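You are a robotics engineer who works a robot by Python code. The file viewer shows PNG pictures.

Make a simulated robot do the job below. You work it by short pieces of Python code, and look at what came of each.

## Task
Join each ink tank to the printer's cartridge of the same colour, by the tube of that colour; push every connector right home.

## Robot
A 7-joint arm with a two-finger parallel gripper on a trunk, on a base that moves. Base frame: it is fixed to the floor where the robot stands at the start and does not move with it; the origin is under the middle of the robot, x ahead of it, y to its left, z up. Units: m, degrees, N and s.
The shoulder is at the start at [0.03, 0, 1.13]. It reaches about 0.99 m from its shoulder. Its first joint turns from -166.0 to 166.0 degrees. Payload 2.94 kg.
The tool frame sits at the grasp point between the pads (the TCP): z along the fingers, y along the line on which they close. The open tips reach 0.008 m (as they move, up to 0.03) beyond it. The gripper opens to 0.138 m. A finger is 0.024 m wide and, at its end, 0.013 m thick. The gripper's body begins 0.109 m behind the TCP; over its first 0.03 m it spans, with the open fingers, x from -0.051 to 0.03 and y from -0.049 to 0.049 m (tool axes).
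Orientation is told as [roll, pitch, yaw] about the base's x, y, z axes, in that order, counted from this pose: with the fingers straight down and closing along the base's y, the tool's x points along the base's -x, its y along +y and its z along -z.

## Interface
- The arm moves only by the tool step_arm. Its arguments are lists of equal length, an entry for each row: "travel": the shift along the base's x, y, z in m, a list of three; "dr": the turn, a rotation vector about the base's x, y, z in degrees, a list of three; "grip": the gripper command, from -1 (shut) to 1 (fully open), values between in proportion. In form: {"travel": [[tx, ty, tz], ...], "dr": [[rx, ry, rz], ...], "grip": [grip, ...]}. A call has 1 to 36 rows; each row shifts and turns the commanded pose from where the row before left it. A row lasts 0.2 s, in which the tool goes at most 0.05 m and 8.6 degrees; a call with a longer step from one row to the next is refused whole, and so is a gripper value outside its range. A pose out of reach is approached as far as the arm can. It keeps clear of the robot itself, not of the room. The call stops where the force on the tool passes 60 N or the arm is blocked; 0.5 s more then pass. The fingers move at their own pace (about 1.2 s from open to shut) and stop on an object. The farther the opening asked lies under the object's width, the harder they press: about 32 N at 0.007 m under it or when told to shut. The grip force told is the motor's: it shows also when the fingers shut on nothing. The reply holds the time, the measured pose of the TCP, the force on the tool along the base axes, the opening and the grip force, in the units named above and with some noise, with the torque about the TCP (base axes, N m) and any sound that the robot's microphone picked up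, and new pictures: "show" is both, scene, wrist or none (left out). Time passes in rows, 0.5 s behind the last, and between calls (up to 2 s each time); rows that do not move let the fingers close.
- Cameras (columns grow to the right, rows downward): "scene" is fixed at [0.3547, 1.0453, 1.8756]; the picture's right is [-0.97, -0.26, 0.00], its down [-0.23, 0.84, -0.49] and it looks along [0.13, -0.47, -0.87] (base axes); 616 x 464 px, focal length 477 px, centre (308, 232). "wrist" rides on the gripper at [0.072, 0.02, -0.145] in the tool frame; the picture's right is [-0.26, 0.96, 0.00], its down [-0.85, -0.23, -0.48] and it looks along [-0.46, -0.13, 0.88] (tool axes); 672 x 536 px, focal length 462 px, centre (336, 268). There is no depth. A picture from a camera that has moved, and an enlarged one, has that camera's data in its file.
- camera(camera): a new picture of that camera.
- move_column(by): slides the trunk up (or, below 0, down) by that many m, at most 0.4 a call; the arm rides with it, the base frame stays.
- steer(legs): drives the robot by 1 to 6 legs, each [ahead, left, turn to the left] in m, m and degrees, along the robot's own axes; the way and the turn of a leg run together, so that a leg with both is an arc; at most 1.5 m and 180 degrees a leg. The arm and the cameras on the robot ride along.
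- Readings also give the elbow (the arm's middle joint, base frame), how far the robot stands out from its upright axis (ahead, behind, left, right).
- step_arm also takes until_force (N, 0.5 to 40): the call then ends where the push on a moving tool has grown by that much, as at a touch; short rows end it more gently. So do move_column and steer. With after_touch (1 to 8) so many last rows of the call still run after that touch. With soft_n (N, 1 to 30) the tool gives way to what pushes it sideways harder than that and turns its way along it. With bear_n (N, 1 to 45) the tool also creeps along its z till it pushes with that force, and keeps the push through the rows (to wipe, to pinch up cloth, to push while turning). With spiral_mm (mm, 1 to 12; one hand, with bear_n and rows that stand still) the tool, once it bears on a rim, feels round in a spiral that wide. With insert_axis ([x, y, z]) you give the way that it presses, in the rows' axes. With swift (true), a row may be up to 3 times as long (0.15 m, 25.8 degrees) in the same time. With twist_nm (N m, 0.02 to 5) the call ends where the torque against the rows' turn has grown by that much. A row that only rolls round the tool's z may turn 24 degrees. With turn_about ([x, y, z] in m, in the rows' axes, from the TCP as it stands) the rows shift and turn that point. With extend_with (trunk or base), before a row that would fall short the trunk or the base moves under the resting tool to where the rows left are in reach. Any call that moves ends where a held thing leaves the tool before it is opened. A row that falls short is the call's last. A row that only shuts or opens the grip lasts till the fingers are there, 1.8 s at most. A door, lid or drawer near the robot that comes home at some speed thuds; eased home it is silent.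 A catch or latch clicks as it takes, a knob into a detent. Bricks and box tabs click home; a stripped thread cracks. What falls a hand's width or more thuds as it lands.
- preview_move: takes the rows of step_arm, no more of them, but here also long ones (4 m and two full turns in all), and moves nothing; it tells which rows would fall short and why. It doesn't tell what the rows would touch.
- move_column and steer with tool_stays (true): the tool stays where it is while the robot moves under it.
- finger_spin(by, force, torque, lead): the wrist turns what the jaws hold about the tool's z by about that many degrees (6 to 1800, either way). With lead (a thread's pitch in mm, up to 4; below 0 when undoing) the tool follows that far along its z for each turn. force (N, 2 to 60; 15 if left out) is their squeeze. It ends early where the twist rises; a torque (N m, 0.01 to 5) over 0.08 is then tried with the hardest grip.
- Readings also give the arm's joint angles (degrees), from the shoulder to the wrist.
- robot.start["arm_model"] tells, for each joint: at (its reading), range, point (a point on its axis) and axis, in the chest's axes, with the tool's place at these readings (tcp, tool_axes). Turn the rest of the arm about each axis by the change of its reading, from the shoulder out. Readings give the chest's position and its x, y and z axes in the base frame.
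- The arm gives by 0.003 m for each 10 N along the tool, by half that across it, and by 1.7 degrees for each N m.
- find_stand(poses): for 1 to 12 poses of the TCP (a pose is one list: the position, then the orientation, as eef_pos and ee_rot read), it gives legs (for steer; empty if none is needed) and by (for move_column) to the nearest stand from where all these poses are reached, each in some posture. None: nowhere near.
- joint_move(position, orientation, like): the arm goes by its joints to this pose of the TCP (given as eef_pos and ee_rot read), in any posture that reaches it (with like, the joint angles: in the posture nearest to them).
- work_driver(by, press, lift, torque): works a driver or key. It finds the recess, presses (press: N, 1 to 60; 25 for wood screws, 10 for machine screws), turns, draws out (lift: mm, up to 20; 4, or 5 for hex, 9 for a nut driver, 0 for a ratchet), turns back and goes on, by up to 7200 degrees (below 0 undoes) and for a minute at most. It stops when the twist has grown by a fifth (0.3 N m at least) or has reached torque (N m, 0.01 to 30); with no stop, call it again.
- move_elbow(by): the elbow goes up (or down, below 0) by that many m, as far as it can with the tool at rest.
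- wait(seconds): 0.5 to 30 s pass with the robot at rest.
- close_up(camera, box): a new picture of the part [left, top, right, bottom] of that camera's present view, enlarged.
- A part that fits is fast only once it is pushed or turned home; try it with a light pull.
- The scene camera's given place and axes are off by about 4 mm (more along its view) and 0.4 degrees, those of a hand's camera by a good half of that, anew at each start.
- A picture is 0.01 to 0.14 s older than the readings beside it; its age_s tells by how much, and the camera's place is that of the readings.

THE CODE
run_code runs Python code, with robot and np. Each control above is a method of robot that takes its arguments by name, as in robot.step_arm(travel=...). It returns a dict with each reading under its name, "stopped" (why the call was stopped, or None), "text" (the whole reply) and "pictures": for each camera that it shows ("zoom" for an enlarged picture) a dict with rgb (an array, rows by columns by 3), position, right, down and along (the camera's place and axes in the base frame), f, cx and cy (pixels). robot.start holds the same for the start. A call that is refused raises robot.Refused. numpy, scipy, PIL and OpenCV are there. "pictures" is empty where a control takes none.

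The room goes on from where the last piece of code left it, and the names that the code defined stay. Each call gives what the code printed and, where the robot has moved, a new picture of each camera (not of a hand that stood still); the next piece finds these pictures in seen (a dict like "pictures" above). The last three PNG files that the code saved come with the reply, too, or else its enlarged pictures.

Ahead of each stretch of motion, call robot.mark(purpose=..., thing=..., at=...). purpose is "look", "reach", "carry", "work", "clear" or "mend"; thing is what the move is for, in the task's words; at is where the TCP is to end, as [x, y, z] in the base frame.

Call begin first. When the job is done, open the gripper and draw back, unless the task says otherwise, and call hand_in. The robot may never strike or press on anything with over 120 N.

Request:
begin()

```text
The code runs in /workdir/runs/start0.
clock: 0.0
eef_pos: [0.1155, 0.4229, 1.1544]
ee_rot: [-5.5, 3.9, -1.5]
contact_force: [0.1, 0.9, 0.7]
wrist_torque: [0.0, 0.0, -0.01]
opening: 0.138
grasp_force: 0.0
joint angles: [-47.0, 15.1, 36.6, 90.9, -5.7, 82.8, 85.4]
elbow: [0.098, 0.1, 1.4699]
trunk travel left (down, up): [-0.35, 0.104]
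robot x, y, heading: [0.0022, 0.0008, 0.1]
stands out: [0.283, 0.283, 0.522, 0.283]
chest position: [-0.0004, 0.0004, 1.1296]
chest axes: [[1.0, 0.0, 0.0], [0.0, 1.0, 0.0], [0.0, 0.0, 1.0]]
at 0 s; pictures: scene, wrist
```

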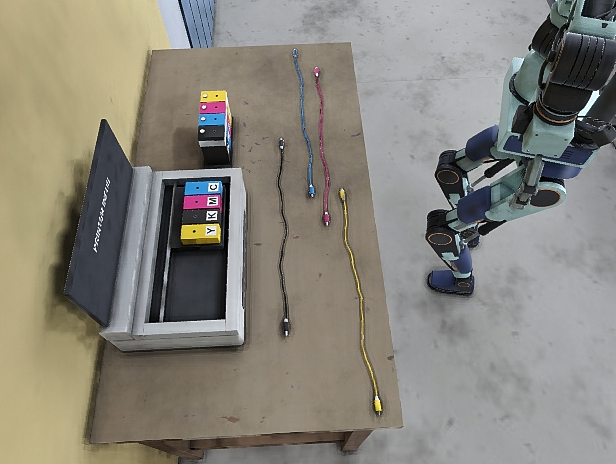

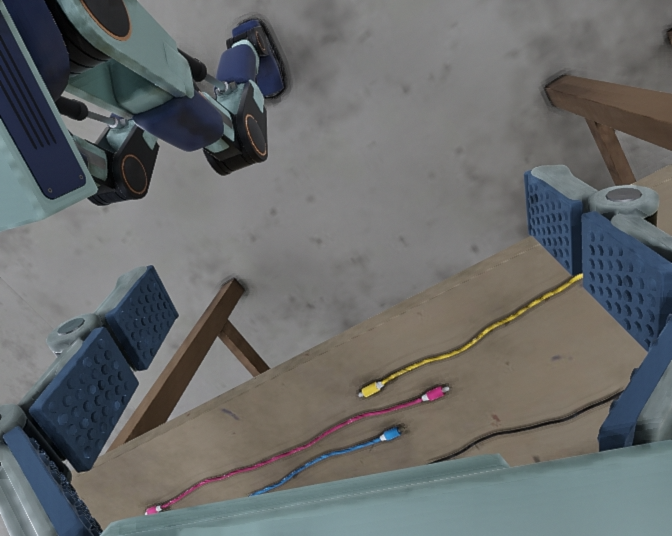

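```python
import numpy as np, json
from PIL import Image
print({k:(v if k!='pictures' else None) for k,v in robot.start.items() if k!='text'})
sc=robot.start['pictures']['scene']
print({k:v for k,v in sc.items() if k!='rgb'})
def zoom(cam,box,name):
    r=robot.close_up(camera=cam,box=box)
    p=r['pictures']['zoom']
    Image.fromarray(p['rgb']).save(name)
    print(name,p['rgb'].shape,{k:v for k,v in p.items() if k!='rgb'})
    return p
z1=zoom('scene',[165,75,265,175],'z1.png')
z2=zoom('scene',[155,165,255,265],'z2.png')
z3=zoom('scene',[265,125,365,235],'z3.png')
```

```text
{'stopped': None, 'clock': 0.0, 'eef_pos': [0.1155, 0.4229, 1.1544], 'ee_rot': [-5.5, 3.9, -1.5], 'contact_force': [0.1, 0.9, 0.7], 'wrist_torque': [0.0, 0.0, -0.01], 'opening': 0.138, 'grasp_force': 0.0, 'joint angles': [-47.0, 15.1, 36.6, 90.9, -5.7, 82.8, 85.4], 'elbow': [0.098, 0.1, 1.4699], 'trunk travel left (down, up)': [-0.35, 0.104], 'robot x, y, heading': [0.0022, 0.0008, 0.1], 'stands out': [0.283, 0.283, 0.522, 0.283], 'chest position': [-0.0004, 0.0004, 1.1296], 'chest axes': [[1.0, 0.0, 0.0], [0.0, 1.0, 0.0], [0.0, 0.0, 1.0]], 'pictures': None, 'arm_model': {'at': [-46.96, 15.12, 36.62, 90.92, -5.68, 82.82, 85.44], 'range': [[-164.0, 164.0], [-84.0, 118.0], [-147.0, 147.0], [2.0, 147.0], [-164.0, 164.0], [-115.0, 115.0], [-172.0, 172.0]], 'point': [[0.03, 0.0, -0.14], [0.03, 0.0, 0.0], [0.0492, 0.0206, 0.1043], [0.0973, 0.1019, 0.3404], [0.1135, 0.2177, 0.3481], [0.1349, 0.4486, 0.2946], [0.13, 0.4419, 0.2251]], 'axis': [[0.0, 0.0, -1.0], [-0.7309, 0.6825, 0.0], [0.178, 0.1907, 0.9654], [-0.9796, 0.1269, 0.1556], [0.0899, 0.9702, -0.2248], [-0.9926, 0.1058, 0.0597], [-0.0698, -0.0948, -0.993]], 'slides': [False, False, False, False, False, False, False], 'tcp': [0.1159, 0.4228, 0.0245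], 'tool_axes': [[-0.9974, 0.0267, 0.0676], [0.0201, 0.9951, -0.0964], [-0.0698, -0.0948, -0.993]]}}
{'position': array([0.3547, 1.0453, 1.8756]), 'right': array([-0.9662, -0.2579,  0.    ]), 'down': array([-0.225 ,  0.8431, -0.4884]), 'along': array([ 0.1259, -0.4718, -0.8726]), 'f': 477.0, 'cx': 308.0, 'cy': 232.0, 'age_s': 0.09}
z1.png (464, 616, 3) {'position': array([0.3547, 1.0453, 1.8756]), 'right': array([-0.9662, -0.2579,  0.    ]), 'down': array([-0.225 ,  0.8431, -0.4884]), 'along': array([ 0.1259, -0.4718, -0.8726]), 'f': 2213.2, 'cx': 739.5, 'cy': 728.5, 'age_s': 0.09}
z2.png (464, 616, 3) {'position': array([0.3547, 1.0453, 1.8756]), 'right': array([-0.9662, -0.2579,  0.    ]), 'down': array([-0.225 ,  0.8431, -0.4884]), 'along': array([ 0.1259, -0.4718, -0.8726]), 'f': 2213.2, 'cx': 785.9, 'cy': 310.9, 'age_s': 0.09}
z3.png (464, 616, 3) {'position': array([0.3547, 1.0453, 1.8756]), 'right': array([-0.9662, -0.2579,  0.    ]), 'down': array([-0.225 ,  0.8431, -0.4884]), 'along': array([ 0.1259, -0.4718, -0.8726]), 'f': 2012.0, 'cx': 278.5, 'cy': 451.3, 'age_s': 0.09}
at 0 s; pictures: z1.png, z2.png, z3.png
```

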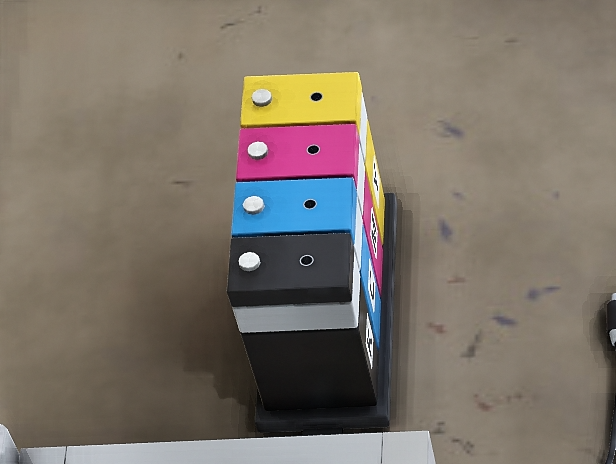

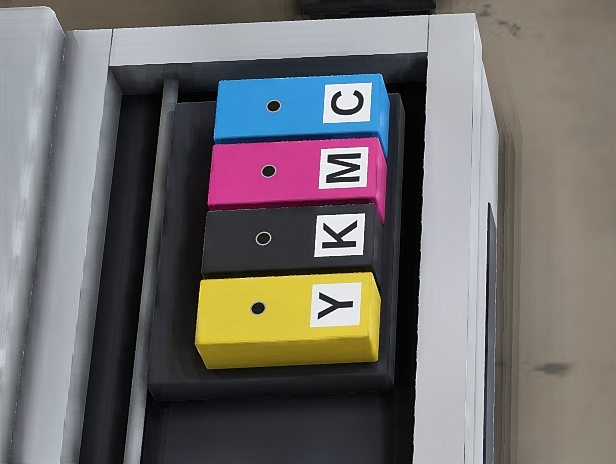

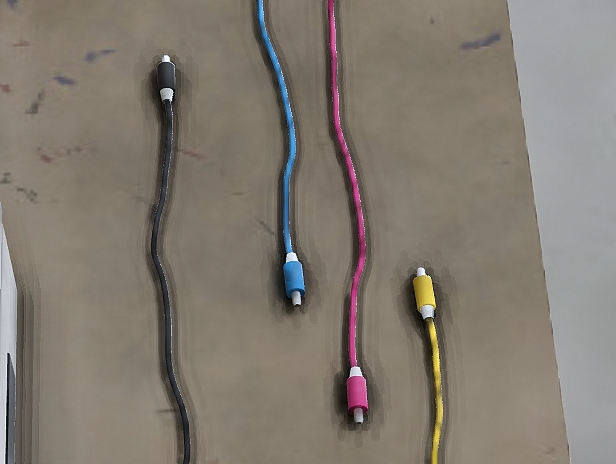

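```python
z4=zoom('scene',[275,35,345,105],'z4.png')
z5=zoom('scene',[260,305,400,425],'z5.png')
z6=zoom('wrist',[330,360,480,470],'z6.png')
w=robot.start['pictures']['wrist']
print({k:v for k,v in w.items() if k!='rgb'})
```

```text
z4.png (464, 616, 3) {'position': array([0.3547, 1.0453, 1.8756]), 'right': array([-0.9662, -0.2579,  0.    ]), 'down': array([-0.225 ,  0.8431, -0.4884]), 'along': array([ 0.1259, -0.4718, -0.8726]), 'f': 3161.8, 'cx': 294.7, 'cy': 1305.8, 'age_s': 0.09}
z5.png (464, 616, 3) {'position': array([0.3547, 1.0453, 1.8756]), 'right': array([-0.9662, -0.2579,  0.    ]), 'down': array([-0.225 ,  0.8431, -0.4884]), 'along': array([ 0.1259, -0.4718, -0.8726]), 'f': 1844.4, 'cx': 222.9, 'cy': -282.3, 'age_s': 0.09}
z6.png (536, 672, 3) {'position': array([0.055 , 0.4591, 1.3024]), 'right': array([ 0.2811,  0.9534, -0.1096]), 'down': array([ 0.8744, -0.2075,  0.4387]), 'along': array([ 0.3954, -0.2191, -0.892 ]), 'f': 2070.8, 'cx': 26.9, 'cy': -390.6, 'age_s': 0.116}
{'position': array([0.055 , 0.4591, 1.3024]), 'right': array([ 0.2811,  0.9534, -0.1096]), 'down': array([ 0.8744, -0.2075,  0.4387]), 'along': array([ 0.3954, -0.2191, -0.892 ]), 'f': 462.2, 'cx': 336.0, 'cy': 268.0, 'age_s': 0.116}
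at 0 s; pictures: z4.png, z5.png, z6.png
```

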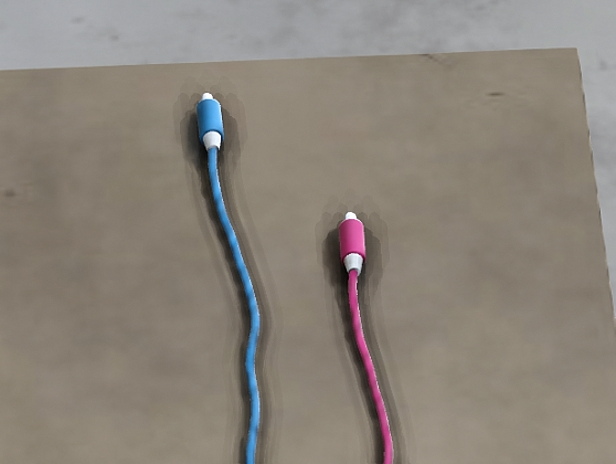

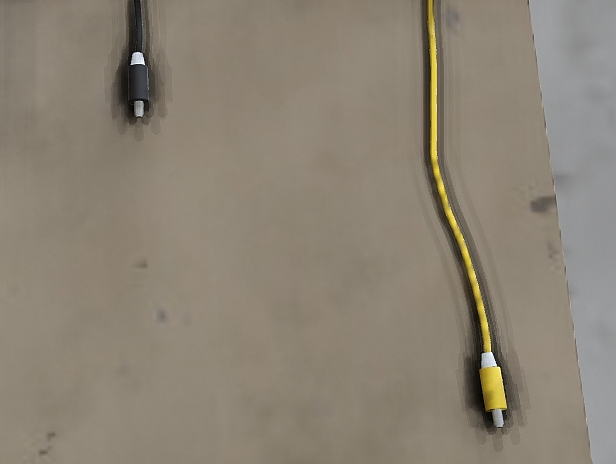

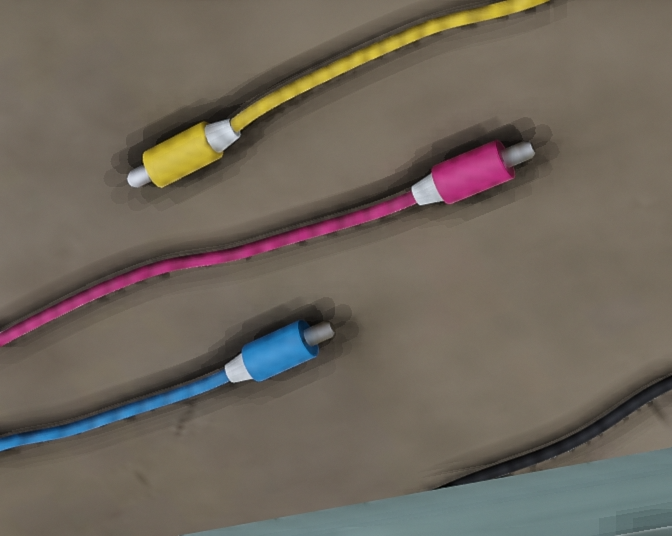

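```python
def ray(p,u,v):
    d=np.array(p['along'])+np.array(p['right'])*(u-p['cx'])/p['f']+np.array(p['down'])*(v-p['cy'])/p['f']
    return np.array(p['position'],float),d/np.linalg.norm(d)
def tri(*obs):
    A=np.zeros((3,3));b=np.zeros(3);R=[]
    for p,u,v in obs:
        o,d=ray(p,u,v);M=np.eye(3)-np.outer(d,d);A+=M;b+=M@o;R.append((o,M))
    x=np.linalg.solve(A,b)
    return x,[float(np.linalg.norm(M@(x-o))) for o,M in R]
def onz(p,u,v,z):
    o,d=ray(p,u,v);return o+d*(z-o[2])/d[2]
def proj(p,X):
    d=np.array(X)-np.array(p['position']);z=d@p['along']
    return np.array([p['cx']+p['f']*(d@p['right'])/z,p['cy']+p['f']*(d@p['down'])/z])
np.set_printoptions(precision=4,suppress=True)
for n,a,b in [('Y',(424,292),(183,154)),('M',(357,393),(473,172)),('C',(294,278),(280,351)),
  ('Ytip',(421,269),(130,180)),('Mtip',(359,422),(532,150)),('Ctip',(297,305),(332,330))]:
    print(n,tri((z3,*a),(z6,*b)))
```

```text
Y (array([0.4493, 0.3377, 0.8209]), [0.00268729901856999, 0.0026872990185700233])
M (array([0.473 , 0.419 , 0.8191]), [0.003160250701962193, 0.0031602507019621376])
C (array([0.5313, 0.3476, 0.82  ]), [0.00290249445597837, 0.0029024944559781956])
Ytip (array([0.4553, 0.3203, 0.821 ]), [0.0033900365594653086, 0.003390036559465301])
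Mtip (array([0.4674, 0.4377, 0.819 ]), [0.004062697115957379, 0.004062697115957436])
Ctip (array([0.5247, 0.366 , 0.82  ]), [0.0037519659503347357, 0.0037519659503347496])
at 0 s; pictures: none, as the robot has not moved
```

```python
for n,uv in [('tFR',(351,42)),('tNR',(403,427)),('tFL',(152,50)),('tNL',(90,443))]:
    print(n,onz(sc,*uv,0.812))
ends={'K1':(z3,(166,55),(167,75),(167,100)),'K2':(z5,(140,117),(139,83),(138,53)),
'C1':(z4,(207,93),(210,116),(212,148)),'C2':(z3,(297,305),(294,278),(291,254)),
'M1':(z4,(350,212),(352,238),(354,271)),'M2':(z3,(359,422),(357,393),(355,367)),
'Y1':(z3,(421,269),(424,292),(429,318)),'Y2':(z5,(499,427),(493,388),(487,353))}
for k,(p,a,b,c) in ends.items():
    A,B,C=[onz(p,*q,0.82) for q in (a,b,c)]
    d=A-C
    print(k,'tip',A,'body',B,'neck',C,'len',np.linalg.norm(d).round(4),'ang',np.degrees(np.arctan2(d[1],d[0])).round(1))
tanks={'Y':(316,97),'M':(313,149),'C':(310,204),'K':(306,260)}
carts={'C':(274,106),'M':(268,171),'K':(263,239),'Y':(258,308)}
for z in (0.9,0.93,0.96,0.99):
    print(z,[ (k,onz(z1,*v,z)[:2]) for k,v in tanks.items()])
    print(z,[ (k,onz(z2,*v,z)[:2]) for k,v in carts.items()])
print('tank base corner',onz(z1,388,432,0.812),onz(z1,377,405,0.822))
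for z in (0.93,0.95,0.97,0.99): print(z,onz(z1,351,233,z),onz(z1,230,237,z))
print('printer',onz(sc,244,345,0.812),[onz(sc,243,329,z) for z in (0.88,0.9,0.92,0.94)])
```

```text
tFR [ 0.5561 -0.258   0.812 ]
tNR [0.1975 0.8682 0.812 ]
tFL [ 1.1726 -0.0538  0.812 ]
tNL [0.8119 1.0639 0.812 ]
K1 tip [0.6596 0.1977 0.82  ] body [0.654  0.2141 0.82  ] neck [0.648  0.2345 0.82  ] len 0.0387 ang -72.5
K2 tip [0.4848 0.7457 0.82  ] body [0.4911 0.7261 0.82  ] neck [0.4969 0.7086 0.82  ] len 0.039 ang 107.9
C1 tip [ 0.7229 -0.1686  0.82  ] body [ 0.7171 -0.1533  0.82  ] neck [ 0.7101 -0.1321  0.82  ] len 0.0387 ang -70.7
C2 tip [0.5229 0.37   0.82  ] body [0.5299 0.3508 0.82  ] neck [0.5364 0.3335 0.82  ] len 0.0389 ang 110.3
M1 tip [ 0.635  -0.1068  0.82  ] body [ 0.6297 -0.0902  0.82  ] neck [ 0.6234 -0.0693  0.82  ] len 0.0393 ang -72.8
M2 tip [0.4651 0.4423 0.82  ] body [0.4712 0.4227 0.82  ] neck [0.4768 0.4049 0.82  ] len 0.0392 ang 107.4
Y1 tip [0.4539 0.3234 0.82  ] body [0.4482 0.34   0.82  ] neck [0.4408 0.3582 0.82  ] len 0.0371 ang -69.3
Y2 tip [0.2499 0.86   0.82  ] body [0.2568 0.8411 0.82  ] neck [0.2635 0.8239 0.82  ] len 0.0386 ang 110.6
0.9 [('Y', array([0.8536, 0.1631])), ('M', array([0.8407, 0.2031])), ('C', array([0.8274, 0.2441])), ('K', array([0.8148, 0.2846]))]
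0.9 [('C', array([0.7912, 0.4673])), ('M', array([0.7792, 0.5066])), ('K', array([0.7663, 0.5462])), ('Y', array([0.7537, 0.585 ]))]
0.93 [('Y', array([0.8383, 0.1903])), ('M', array([0.8258, 0.229 ])), ('C', array([0.8129, 0.2687])), ('K', array([0.8007, 0.308 ]))]
0.93 [('C', array([0.7778, 0.4851])), ('M', array([0.7661, 0.5232])), ('K', array([0.7537, 0.5616])), ('Y', array([0.7415, 0.5992]))]
0.96 [('Y', array([0.8229, 0.2174])), ('M', array([0.8108, 0.2549])), ('C', array([0.7983, 0.2934])), ('K', array([0.7865, 0.3314]))]
0.96 [('C', array([0.7644, 0.5028])), ('M', array([0.7531, 0.5398])), ('K', array([0.741 , 0.5769])), ('Y', array([0.7292, 0.6133]))]
0.99 [('Y', array([0.8076, 0.2445])), ('M', array([0.7959, 0.2808])), ('C', array([0.7838, 0.318 ])), ('K', array([0.7724, 0.3548]))]
0.99 [('C', array([0.751 , 0.5206])), ('M', array([0.74  , 0.5563])), ('K', array([0.7284, 0.5923])), ('Y', array([0.7169, 0.6275]))]
tank base corner [0.7625 0.3288 0.812 ] [0.7716 0.3184 0.822 ]
0.93 [0.7832 0.283  0.93  ] [0.8476 0.3032 0.93  ]
0.95 [0.7741 0.2991 0.95  ] [0.8372 0.3189 0.95  ]
0.97 [0.7651 0.3153 0.97  ] [0.8267 0.3346 0.97  ]
0.99 [0.756  0.3314 0.99  ] [0.8163 0.3503 0.99  ]
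printer [0.5723 0.7897 0.812 ] [array([0.5717, 0.7736, 0.88  ]), array([0.5673, 0.7791, 0.9   ]), array([0.563 , 0.7845, 0.92  ]), array([0.5586, 0.79  , 0.94  ])]
at 0 s; pictures: none, as the robot has not moved
```

```python
g1=zoom('scene',[480,90,616,230],'g1.png')
g2=zoom('wrist',[0,240,260,536],'g2.png')
g3=zoom('wrist',[480,140,672,460],'g3.png')
from scipy.spatial.transform import Rotation as Rot
AM=robot.start['arm_model']
R0=np.diag([-1.,1,-1])
def rpy2R(rpy): return Rot.from_euler('xyz',rpy,degrees=True).as_matrix()@R0
def R2rpy(R): return Rot.from_matrix(R@R0.T).as_euler('xyz',degrees=True)
print(rpy2R(robot.start['ee_rot']).T, AM['tool_axes'])
Rt=rpy2R(robot.start['ee_rot']);Pt=np.array(robot.start['eef_pos'])
print('cam in tool',Rt.T@(w['position']-Pt),Rt.T@w['right'],Rt.T@w['down'],Rt.T@w['along'])
```

```text
g1.png (464, 616, 3) {'position': array([0.3547, 1.0453, 1.8756]), 'right': array([-0.9662, -0.2579,  0.    ]), 'down': array([-0.225 ,  0.8431, -0.4884]), 'along': array([ 0.1259, -0.4718, -0.8726]), 'f': 1580.9, 'cx': -404.8, 'cy': 470.6, 'age_s': 0.09}
g2.png (536, 672, 3) {'position': array([0.055 , 0.4591, 1.3024]), 'right': array([ 0.2811,  0.9534, -0.1096]), 'down': array([ 0.8744, -0.2075,  0.4387]), 'along': array([ 0.3954, -0.2191, -0.892 ]), 'f': 837.0, 'cx': 608.4, 'cy': 50.7, 'age_s': 0.116}
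g3.png (536, 672, 3) {'position': array([0.055 , 0.4591, 1.3024]), 'right': array([ 0.2811,  0.9534, -0.1096]), 'down': array([ 0.8744, -0.2075,  0.4387]), 'along': array([ 0.3954, -0.2191, -0.892 ]), 'f': 774.2, 'cx': 109.2, 'cy': 214.4, 'age_s': 0.116}
[[-0.9973  0.0261  0.068 ]
 [ 0.0195  0.9952 -0.0956]
 [-0.0702 -0.094  -0.9931]] [[-0.9974, 0.0267, 0.0676], [0.0201, 0.9951, -0.0964], [-0.0698, -0.0948, -0.993]]
cam in tool [ 0.0714  0.0207 -0.1461] [-0.2629  0.9648 -0.0005] [-0.8477 -0.2314 -0.4775] [-0.4607 -0.125   0.8787]
at 0 s; pictures: g1.png, g2.png, g3.png
```

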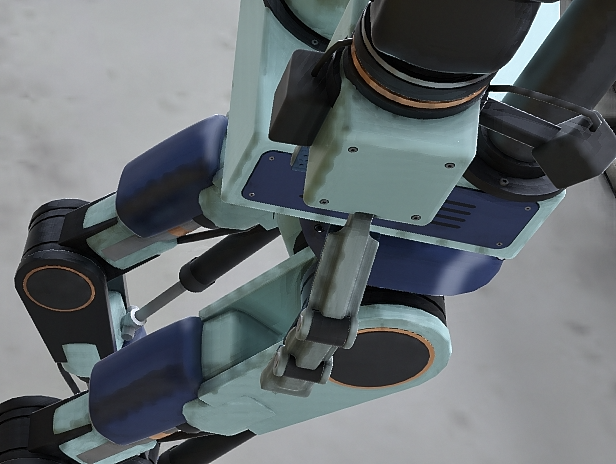

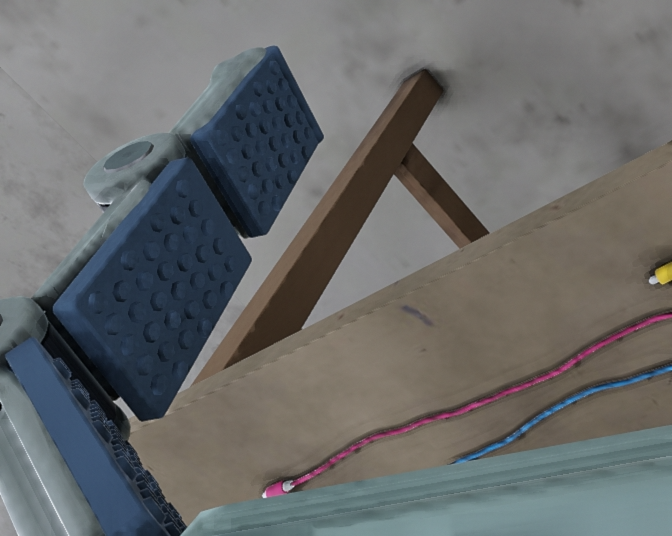

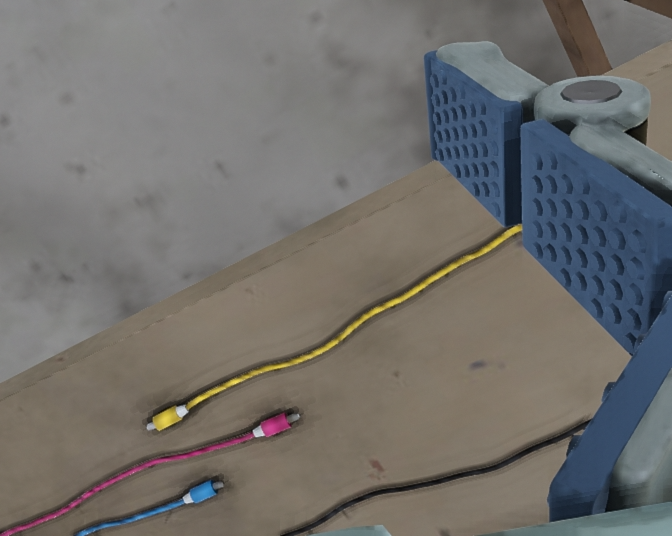

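```python
def totool(p,P,R):
    q=dict(p);q['position']=R.T@(np.array(p['position'])-P)
    for k in('right','down','along'):q[k]=R.T@np.array(p[k])
    return q
def onplane(p,u,v,n,c):
    o,d=ray(p,u,v);n=np.array(n,float);return o+d*(c-o@n)/(d@n)
a=totool(g2,Pt,Rt);b=totool(g3,Pt,Rt)
for uv in [(277,47),(324,138),(197,137),(262,235),(188,158),(251,258),(60,312),(163,417)]: print('L',onplane(a,*uv,[0,1,0],-0.069))
for uv in [(430,55),(433,160),(507,102),(503,225),(523,125),(523,245),(632,352)]: print('R',onplane(b,*uv,[0,1,0],0.069))
JP=np.array(AM['point']);JA=np.array(AM['axis']);JA/=np.linalg.norm(JA,axis=1)[:,None];Q0=np.array(AM['at']);RNG=np.array(AM['range'])
def fk(q,chest=np.zeros(3),hd=0,links=False):
    R=np.eye(3);t=np.zeros(3);pts=[];axs=[]
    for i in range(7):
        pts.append(R@JP[i]+t);axs.append(R@JA[i])
        Ri=Rot.from_rotvec(JA[i]*np.radians(q[i]-Q0[i])).as_matrix()
        t=t+R@(JP[i]-Ri@JP[i]);R=R@Ri
    H=Rot.from_euler('z',hd,degrees=True).as_matrix()
    P=H@(R@np.array(AM['tcp'])+t)+chest;Rr=H@R@Rot.from_matrix(np.array(AM['tool_axes']).T).as_matrix()
    if links:return P,Rr,np.array(pts)@H.T+chest,np.array(axs)@H.T
    return P,Rr
def ik(P,R,q,chest,hd,it=60):
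    q=np.array(q,float)
    for _ in range(it):
        p,r,pts,axs=fk(q,chest,hd,True)
        e=np.r_[P-p,0.3*Rot.from_matrix(R@r.T).as_rotvec()]
        J=np.vstack([np.cross(axs,p-pts).T,0.3*axs.T])
        Ji=J.T@np.linalg.inv(J@J.T+1e-4*np.eye(6))
        mid=RNG.mean(1);half=(RNG[:,1]-RNG[:,0])/2
        g=-0.05*((q-mid)/half)**3
        dq=Ji@e+(np.eye(7)-Ji@J)@g
        q=np.clip(q+np.degrees(np.clip(dq,-.2,.2)),RNG[:,0],RNG[:,1])
    p,r=fk(q,chest,hd)
    return q,np.linalg.norm(P-p),np.degrees(np.linalg.norm(Rot.from_matrix(R@r.T).as_rotvec()))
TA=np.radians(18);U=np.array([np.cos(TA),np.sin(TA),0]);V=np.array([-np.sin(TA),np.cos(TA),0]);Z=np.array([0,0,1.])
def W(u,v,z):return u*U+v*V+z*Z
def T(P):return np.array([P@U,P@V,P[2]])
def Rpick(a,th):
    a=np.array(a,float);a[2]=0;a/=np.linalg.norm(a);th=np.radians(th)
    z=np.cos(th)*a-np.sin(th)*Z;x=np.sin(th)*a+np.cos(th)*Z
    return np.c_[x,np.cross(z,x),z]
def Rins(h,th):
    h=np.array(h,float);h[2]=0;h/=np.linalg.norm(h);th=np.radians(th)
    z=np.sin(th)*h-np.cos(th)*Z;x=-np.cos(th)*h-np.sin(th)*Z
    return np.c_[x,np.cross(z,x),z]
from scipy.spatial.transform import Slerp
def follow(seq,q,chest,hd):
    P,R=fk(q,chest,hd)
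    for n,P2,R2 in seq:
        s=Slerp([0,1],Rot.from_matrix([R,R2]));worst=0
        for t in np.linspace(0,1,12)[1:]:
            q,e,ea=ik(P+(P2-P)*t,s(t).as_matrix(),q,chest,hd,12);worst=max(worst,e)
        print(n,q.round(0),round(worst,4),round(ea,1),'elbow',T(fk(q,chest,hd,True)[2][3]).round(2))
        P,R=P2,R2
th=42
seq=[('K1',W(.688,.001,.83),Rpick(-V,th)),('tK',W(.856,.046,.96),Rins(U,th)),('K2',W(.69,.45,.83),Rpick(V,th)),('cK',W(.897,.282,.92),Rins(U,th)),
('C1',W(.635,-.367,.83),Rpick(-V,th)),('tC',W(.856,.005,.96),Rins(U,th)),('C2',W(.61,.17,.83),Rpick(V,th)),('cC',W(.897,.2,.92),Rins(U,th)),
('Y1',W(.531,.185,.83),Rpick(-V,th)),('tY',W(.856,-.078,.96),Rins(U,th)),('Y2',W(.6,.35,.83),Rpick(V,th)),('cY',W(.897,.323,.92),Rins(U,th))]
follow(seq,Q0,W(.08,.1,1.13),18)
```

```text
L [ 0.0088 -0.069   0.01  ]
L [-0.0151 -0.069   0.0098]
L [ 0.0111 -0.069  -0.0267]
L [-0.0126 -0.069  -0.0255]
L [ 0.01   -0.069  -0.0314]
L [-0.0129 -0.069  -0.0313]
L [ 0.0115 -0.069  -0.0672]
L [-0.0125 -0.069  -0.0649]
R [0.0121 0.069  0.0002]
R [-0.0124  0.069   0.0033]
R [ 0.0149  0.069  -0.0329]
R [-0.0094  0.069  -0.03  ]
R [ 0.0131  0.069  -0.0381]
R [-0.009   0.069  -0.0373]
R [-0.0072  0.069  -0.0672]
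K1 [ -9.  64.   2.  77. -56.  65. -43.] 0.0 0.0 elbow [0.44 0.15 1.26]
tK [ 12.  45.   9.  86. -10.   8.   2.] 0.0 0.0 elbow [0.38 0.05 1.36]
K2 [-2. 67. 20. 73. 46. 42. 64.] 0.0 0.0 elbow [0.45 0.13 1.24]
cK [-24.  59. -13.  66.  -9.  16.  29.] 0.0 0.0 elbow [0.41 0.22 1.29]
C1 [ 17.  65. -16.  77. -60.  35. -62.] 0.0 0.0 elbow [ 0.43 -0.01  1.25]
tC [ 17.  46.  11.  84.  -0.   9. -12.] 0.0 0.0 elbow [0.38 0.02 1.36]
C2 [25. 57. 14. 95. 44. 54. 39.] 0.0 0.0 elbow [ 0.4  -0.03  1.3 ]
cC [-14.  55.  -8.  72.  -7.  11.  19.] 0.0 0.0 elbow [0.42 0.17 1.31]
Y1 [-38.  56.  -5.  97. -38.  65. -27.] 0.0 0.0 elbow [0.36 0.29 1.31]
tY [ 28.  49.  16.  79.   8.  13. -29.] 0.0 0.0 elbow [ 0.38 -0.03  1.34]
Y2 [  9.  56.  19. 101.  58.  39.  41.] 0.0 0.0 elbow [0.42 0.06 1.3 ]
cY [-29.  62. -18.  62.  -4.  19.  29.] 0.0 0.0 elbow [0.41 0.25 1.27]
at 0 s; pictures: none, as the robot has not moved
```

```python
robot.mark(purpose="reach",thing="black tube",at=[round(float(x),3) for x in W(.195,.523,1.154)])
r=robot.steer(legs=[[0.055,0.11,18]])
print(r['text'])
last=r
```

```text
clock: 1.8
eef_pos: [0.0153, 0.5554, 1.1551]
ee_rot: [-5.6, 3.9, 16.5]
contact_force: [0.3, 0.2, -0.4]
wrist_torque: [0.0, 0.0, -0.01]
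opening: 0.138
grasp_force: 0.0
joint angles: [-47.0, 15.1, 36.6, 90.9, -5.7, 82.8, 85.4]
elbow: [0.0958, 0.2457, 1.4675]
trunk travel left (down, up): [-0.35, 0.104]
robot x, y, heading: [0.0332, 0.1191, 17.9]
stands out: [0.283, 0.283, 0.522, 0.283]
chest position: [0.0373, 0.1163, 1.1294]
chest axes: [[0.951, 0.3092, 0.0], [-0.3092, 0.951, -0.0002], [0.0, 0.0002, 1.0]]
at 2 s; pictures: scene, wrist
```

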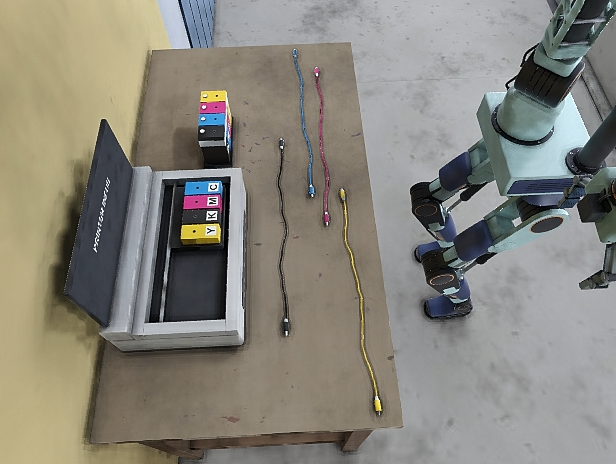

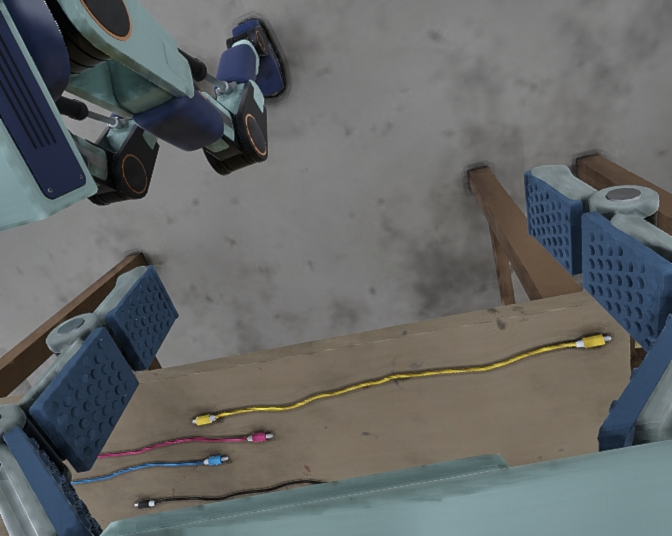

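```python
from scipy.interpolate import PchipInterpolator
def pose(r=None):
    r=r or last
    return np.array(r['eef_pos']),rpy2R(r['ee_rot'])
def G(op): return float(np.clip(op/0.069-1,-1,1))
grip_now=1.0
def rows(wps,grip=None,vmax=0.042,wmax=7.5,start=None,ease=True,nmin=2):
    P,R=start or pose()
    Ps=[P]+[np.array(w[0],float) for w in wps];Rs=[R]+[w[1] for w in wps]
    d=[max(np.linalg.norm(Ps[i+1]-Ps[i])/vmax,np.degrees(Rot.from_matrix(Rs[i+1]@Rs[i].T).magnitude())/wmax,1e-3) for i in range(len(wps))]
    s=np.r_[0,np.cumsum(d)]
    f=PchipInterpolator(s,np.array(Ps));sl=Slerp(s,Rot.from_matrix(Rs))
    n=max(nmin,int(np.ceil(s[-1]))+(1 if ease else 0))
    while True:
        wgt=np.ones(n)
        if ease and n>2: wgt[0]=.55;wgt[-1]=.45
        t=np.r_[0,np.cumsum(wgt)];t=np.clip(t/t[-1]*s[-1],0,s[-1])
        X=f(t);Q=sl(t)
        tr=np.diff(X,axis=0);dr=np.array([(Q[i+1]*Q[i].inv()).as_rotvec(degrees=True) for i in range(n)])
        if np.linalg.norm(tr,axis=1).max()<min(0.049,vmax*1.2) and np.linalg.norm(dr,axis=1).max()<8.5:break
        n+=1
    g=grip_now if grip is None else grip
    return dict(travel=tr.tolist(),dr=dr.tolist(),grip=[g]*n)
def brief(r):
    P,R=pose(r)
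    print('t',r['clock'],'stopped',r['stopped'],'uvz',T(P),'rot',r['ee_rot'],'F(uvz)',T(np.array(r['contact_force'])).round(1),'tq',r['wrist_torque'],'open',r['opening'],'gf',r['grasp_force'],'q',r['joint angles'])
    known=('clock','eef_pos','ee_rot','contact_force','wrist_torque','opening','grasp_force','joint angles','elbow','trunk travel','robot x','stands out','chest ')
    for l in r['text'].split('\n'):
        if l.strip() and not l.startswith(known):print('   >>',l)
def go(wps,grip=None,vmax=0.042,wmax=7.5,ease=True,nmin=2,**kw):
    global last,grip_now
    rw=rows(wps,grip,vmax,wmax,ease=ease,nmin=nmin)
    last=robot.step_arm(**rw,**kw);grip_now=rw['grip'][-1];brief(last);return last
def mark(p,t,P): robot.mark(purpose=p,thing=t,at=[round(float(x),3) for x in P])
SH={}
def snap(name,cam='wrist',box=None,save=True):
    r=robot.camera(camera=cam) if box is None else robot.close_up(camera=cam,box=[int(round(b)) for b in box])
    p=dict(r['pictures'][cam if box is None else 'zoom']);p['cam']=cam
    rr=r if 'eef_pos' in r else last
    p['P'],p['R']=pose(rr);SH[name]=p
    if save:Image.fromarray(p['rgb']).save(name+'.png')
    return p
p=snap('s1',save=False);print(p['P'],robot.camera(camera='wrist').keys())
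Rk=Rpick(V,42);P0,R0_=pose()
mid=Slerp([0,1],Rot.from_matrix([R0_,Rk]))(0.55).as_matrix()
pv=robot.preview_move(**rows([(W(.53,.48,1.08),mid),(W(.69,.50,.90),Rk)],G(0.034)));print(pv['text'])
mark('reach','black tube',W(.691,.539,.83))
go([(W(.55,.48,1.07),mid)],G(0.034))
snap('a1',save=False);
```

```text
[0.0153 0.5554 1.1551] dict_keys(['stopped', 'text', 'taken', 'pictures'])
every row is in reach
t 4.2 stopped None uvz [0.5489 0.4821 1.0696] rot [7.2, 27.2, -28.2] F(uvz) [ 0.1 -0.  -0.3] tq [0.05, 0.01, 0.0] open 0.0336 gf 0.0 q [-15.3, 36.7, 19.9, 75.6, 17.5, 68.8, 72.9]
   >> joints allow a turn about the tool's z of: [110.0, -290.0]
at 4 s; pictures: scene, wrist
```

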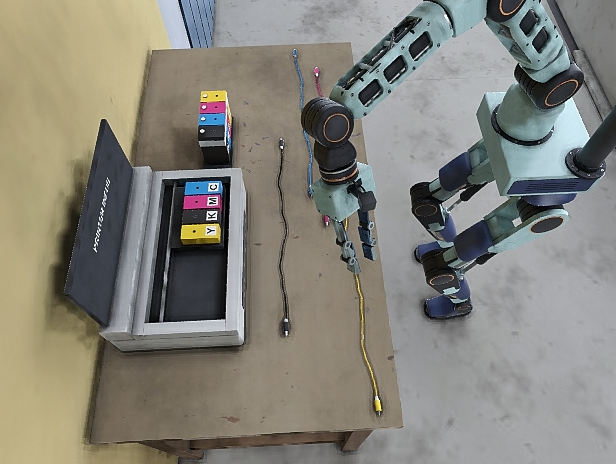

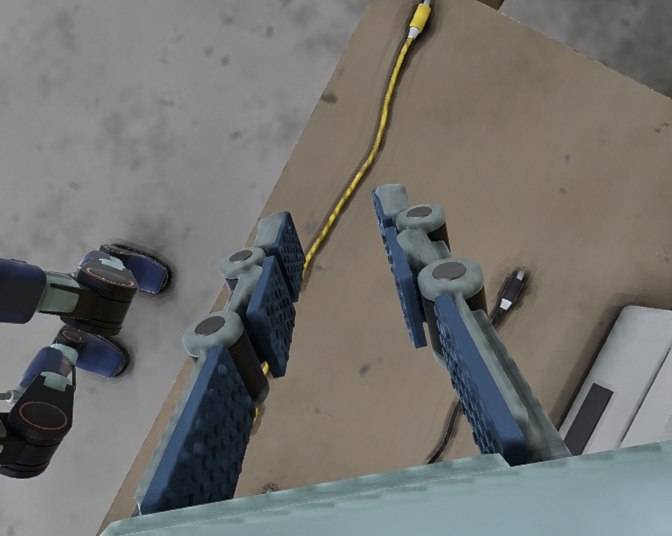

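```python
snap('a1k',box=[460,245,572,335]);snap('a1f',box=[230,160,480,360]);snap('a1s','scene',box=[310,190,400,280]);
```

```text
at 4 s; pictures: a1k.png, a1f.png, a1s.png
```

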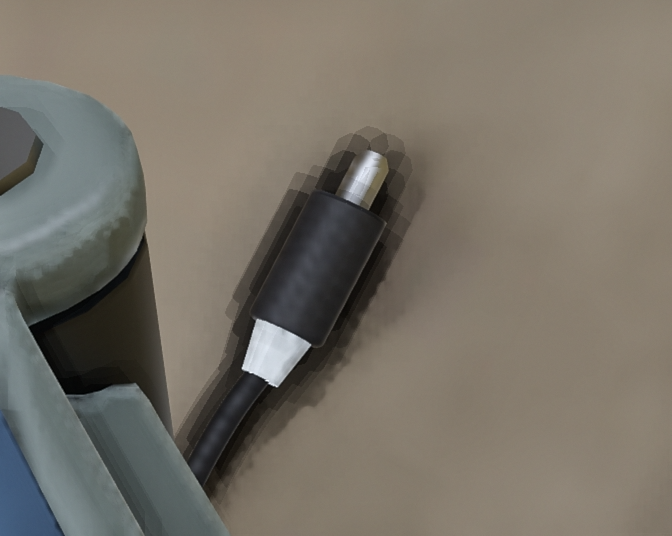

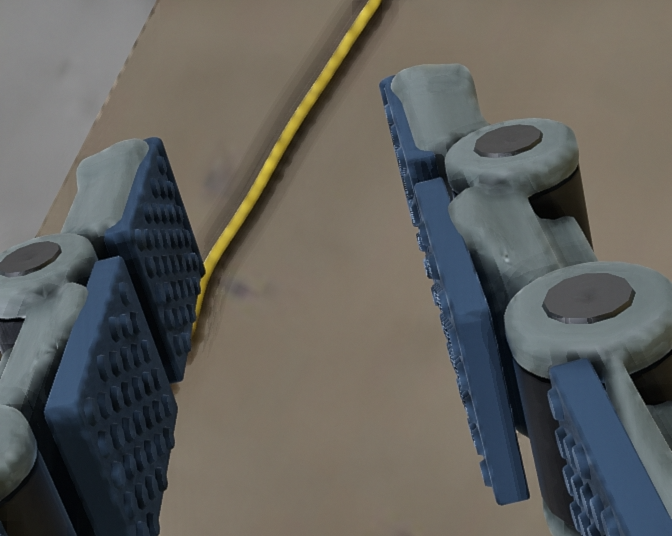

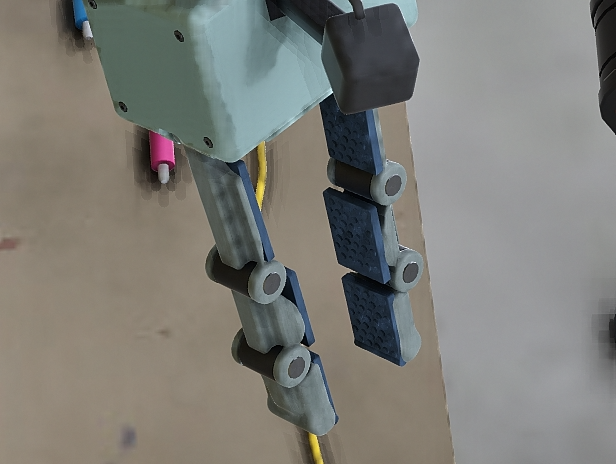

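```python
p=SH['a1f'];a=totool(p,p['P'],p['R']);print(a['position'],a['right'],a['down'],a['along'])
for uv in [(160,139),(380,80),(204,268),(128,228),(180,381),(415,185),(122,258)]: print(uv,onplane(a,*uv,[1,0,0],0.012),onplane(a,*uv,[1,0,0],-0.012))
s=totool(SH['a1s'],p['P'],p['R'])
print(tri((a,160,139),(s,397,365)),tri((a,380,80),(s,338,424)),tri((a,204,268),(s,355,345)))
for n,x,y in [('tip',(376,155),(140,116)),('body',(319,268),(139,83)),('neck',(260,378),(138,53))]:
    X,e=tri((SH['a1k'],*x),(z5,*y));print(n,T(X),e,T(onz(SH['a1k'],*x,.82)))
```

```text
[ 0.0718  0.0201 -0.1466] [-0.2626  0.9649  0.0019] [-0.8488 -0.2301 -0.476 ] [-0.459  -0.1265  0.8794]
(160, 139) [ 0.012  -0.0154  0.0234] [-0.012  -0.0297  0.0917]
(380, 80) [0.012  0.0177 0.0244] [-0.012   0.0167  0.093 ]
(204, 268) [ 0.012  -0.0059 -0.0224] [-0.012  -0.0163  0.0275]
(128, 228) [ 0.012  -0.0169 -0.0059] [-0.012  -0.0317  0.0505]
(180, 381) [ 0.012  -0.0069 -0.0456] [-0.012  -0.0177 -0.005 ]
(415, 185) [ 0.012   0.0193 -0.0141] [-0.012   0.0189  0.039 ]
(122, 258) [ 0.012  -0.0166 -0.0144] [-0.012  -0.0314  0.0387]
(array([ 0.0117, -0.0203,  0.0329]), [0.004144944964980558, 0.004144944964980547]) (array([0.0127, 0.0147, 0.0338]), [0.004706549614359033, 0.004706549614359036]) (array([-0.0099, -0.0199,  0.0316]), [0.004719379148576742, 0.004719379148576726])
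tip [0.6962 0.5529 0.8117] [0.0054538233735926004, 0.005453823373592497] [0.6981 0.5487 0.82  ]
body [0.6959 0.5334 0.8138] [0.005282629926492666, 0.005282629926492612] [0.6983 0.5298 0.82  ]
neck [0.6958 0.5146 0.8135] [0.005249215831479547, 0.005249215831479488] [0.698  0.5111 0.82  ]
at 4 s; pictures: none, as the robot has not moved
```

```python
go([(W(.696,.497,.885),Rpick(V,42))])
snap('a2',save=False);
p=SH['a2'];c=proj(p,W(.697,.532,.817));print(c)
snap('a2k',box=[c[0]-80,c[1]-64,c[0]+80,c[1]+64]);snap('a2s','scene',box=[245,270,325,350]);
```

```text
t 6.1 stopped None uvz [0.6962 0.4965 0.8837] rot [0.2, 47.9, -71.9] F(uvz) [ 0.6 -0.2  0.2] tq [0.02, -0.02, -0.03] open 0.0336 gf 0.0 q [-5.3, 65.0, 23.3, 67.5, 38.4, 43.2, 76.2]
   >> joints allow a turn about the tool's z of: [100.0, -300.0]
[347.5124 236.3582]
at 6 s; pictures: scene, wrist, a2k.png, a2s.png
```

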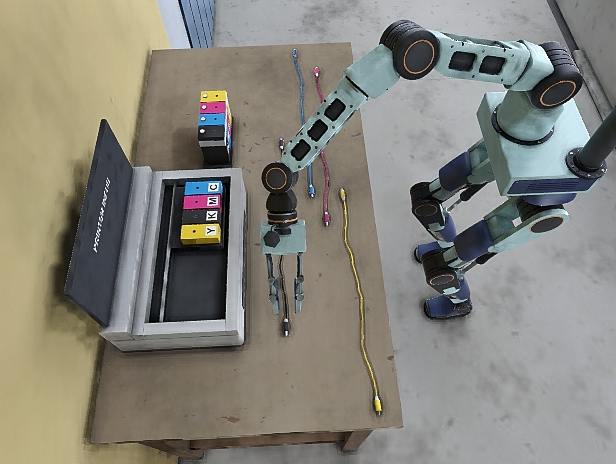

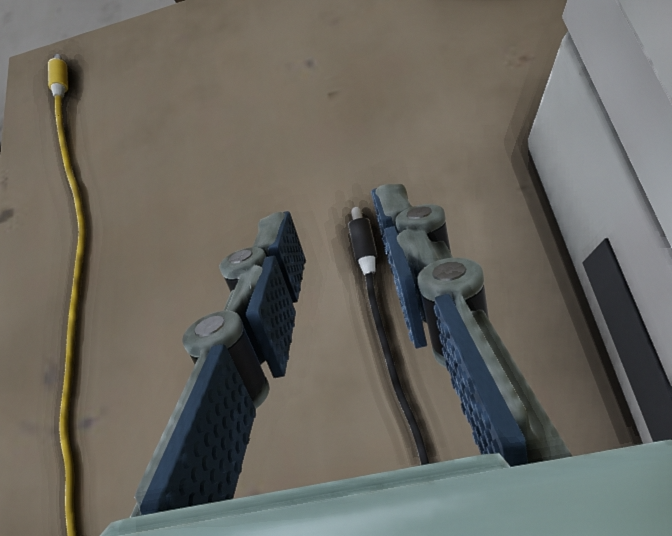

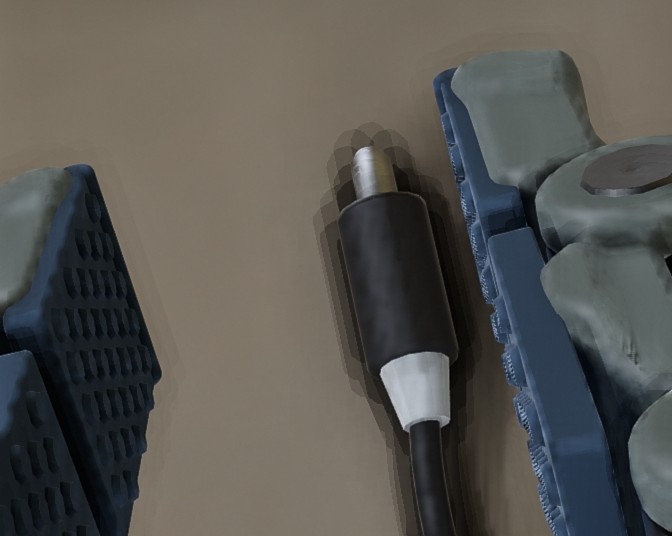

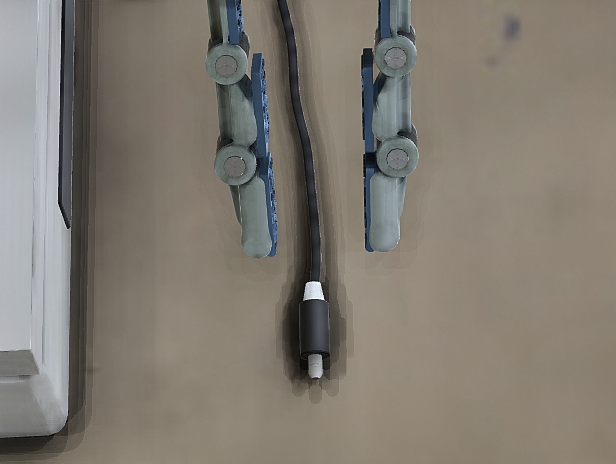

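```python
import cv2
for i in range(4):
    p=robot.camera(camera='wrist')['pictures']['wrist'];print(p['position'],p['right'],p['along'])
w=dict(w);w['cam']='wrist';w['P'],w['R']=Pt,Rt;SH['w0']=w
for n,z in [('z1',z1),('z2',z2),('z3',z3),('z4',z4),('z5',z5)]: z['cam']='scene';SH[n]=z
z6['cam']='wrist';z6['P'],z6['R']=Pt,Rt;SH['z6']=z6
sc=dict(sc);sc['cam']='scene';SH['sc']=sc
def blob(name,uv,col,rad=14,hw=None):
    im=SH[name]['rgb'];hsv=cv2.cvtColor(im,cv2.COLOR_RGB2HSV).astype(int)
    h,s,v=hsv[...,0],hsv[...,1],hsv[...,2]
    m={'Y':(h>18)&(h<35)&(s>140)&(v>90),'M':(h>155)&(h<176)&(s>110)&(v>70),'C':(h>92)&(h<110)&(s>120)&(v>90)}[col]
    yy,xx=np.mgrid[:im.shape[0],:im.shape[1]]
    m=(m&((xx-uv[0])**2+(yy-uv[1])**2<rad**2)).astype(np.uint8)
    n,lab,st,cen=cv2.connectedComponentsWithStats(m)
    i=1+np.argmax(st[1:,4]);return cen[i]+0.5
def sheet(items,name,S=8,h=20):
    tiles=[]
    for n,uv in items:
        im=SH[n]['rgb'];M=np.array([[S,0,-(uv[0]-.5-h)*S-.5],[0,S,-(uv[1]-.5-h)*S-.5]],float)
        t=cv2.warpAffine(im,M,(2*h*S,2*h*S),flags=cv2.INTER_CUBIC)
        c=h*S;cv2.drawMarker(t,(c,c),(255,0,0),cv2.MARKER_CROSS,10,1);cv2.putText(t,f"{n} {uv[0]:.1f},{uv[1]:.1f}",(2,12),0,.45,(255,255,255),1)
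        tiles.append(t)
    while len(tiles)%4:tiles.append(np.zeros_like(tiles[0]))
    Image.fromarray(np.vstack([np.hstack(tiles[i:i+4]) for i in range(0,len(tiles),4)])).save(name)
F={}
F['Y2']=[('z5',blob('z5',(493,388),'Y',30)),('s1',blob('s1',(594,342),'Y',14)),('a1',blob('a1',(421,17),'Y',17)),('a2',blob('a2',(58,73),'Y',20))]
F['Y1']=[('z3',blob('z3',(424,292),'Y',24)),('z6',blob('z6',(183,154),'Y',50)),('s1',blob('s1',(203,420),'Y',12))]
F['M2']=[('z3',blob('z3',(357,393),'M',24)),('z6',blob('z6',(473,172),'M',50)),('s1',blob('s1',(259,437),'M',10))]
F['C2']=[('z3',blob('z3',(294,278),'C',24)),('z6',blob('z6',(280,351),'C',50)),('s1',blob('s1',(214,461),'C',10))]
F['K2']=[('a2s',(314.5,329)),('a1k',(319,268)),('a2k',(398,285))]
F['K2t']=[('a2s',(316,377)),('a1k',(376,155)),('a2k',(369,150))]
F['K2n']=[('a2s',(313.5,283)),('a1k',(260,378)),('a2k',(427,422))]
sheet([o for k in F for o in F[k]],'sheet.png',S=4,h=36)
snap('a2y',box=[0,30,120,126]);
```

```text
[0.5463 0.6359 1.0348] [ 0.9732  0.1289 -0.1903] [-0.2206  0.2905 -0.9311]
[0.5463 0.6359 1.0348] [ 0.9732  0.1289 -0.1903] [-0.2206  0.2905 -0.9311]
[0.5463 0.6359 1.0348] [ 0.9732  0.1289 -0.1903] [-0.2206  0.2905 -0.9311]
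[0.5463 0.6359 1.0348] [ 0.9732  0.1289 -0.1903] [-0.2206  0.2905 -0.9311]
at 6 s; pictures: sheet.png, a2y.png
```

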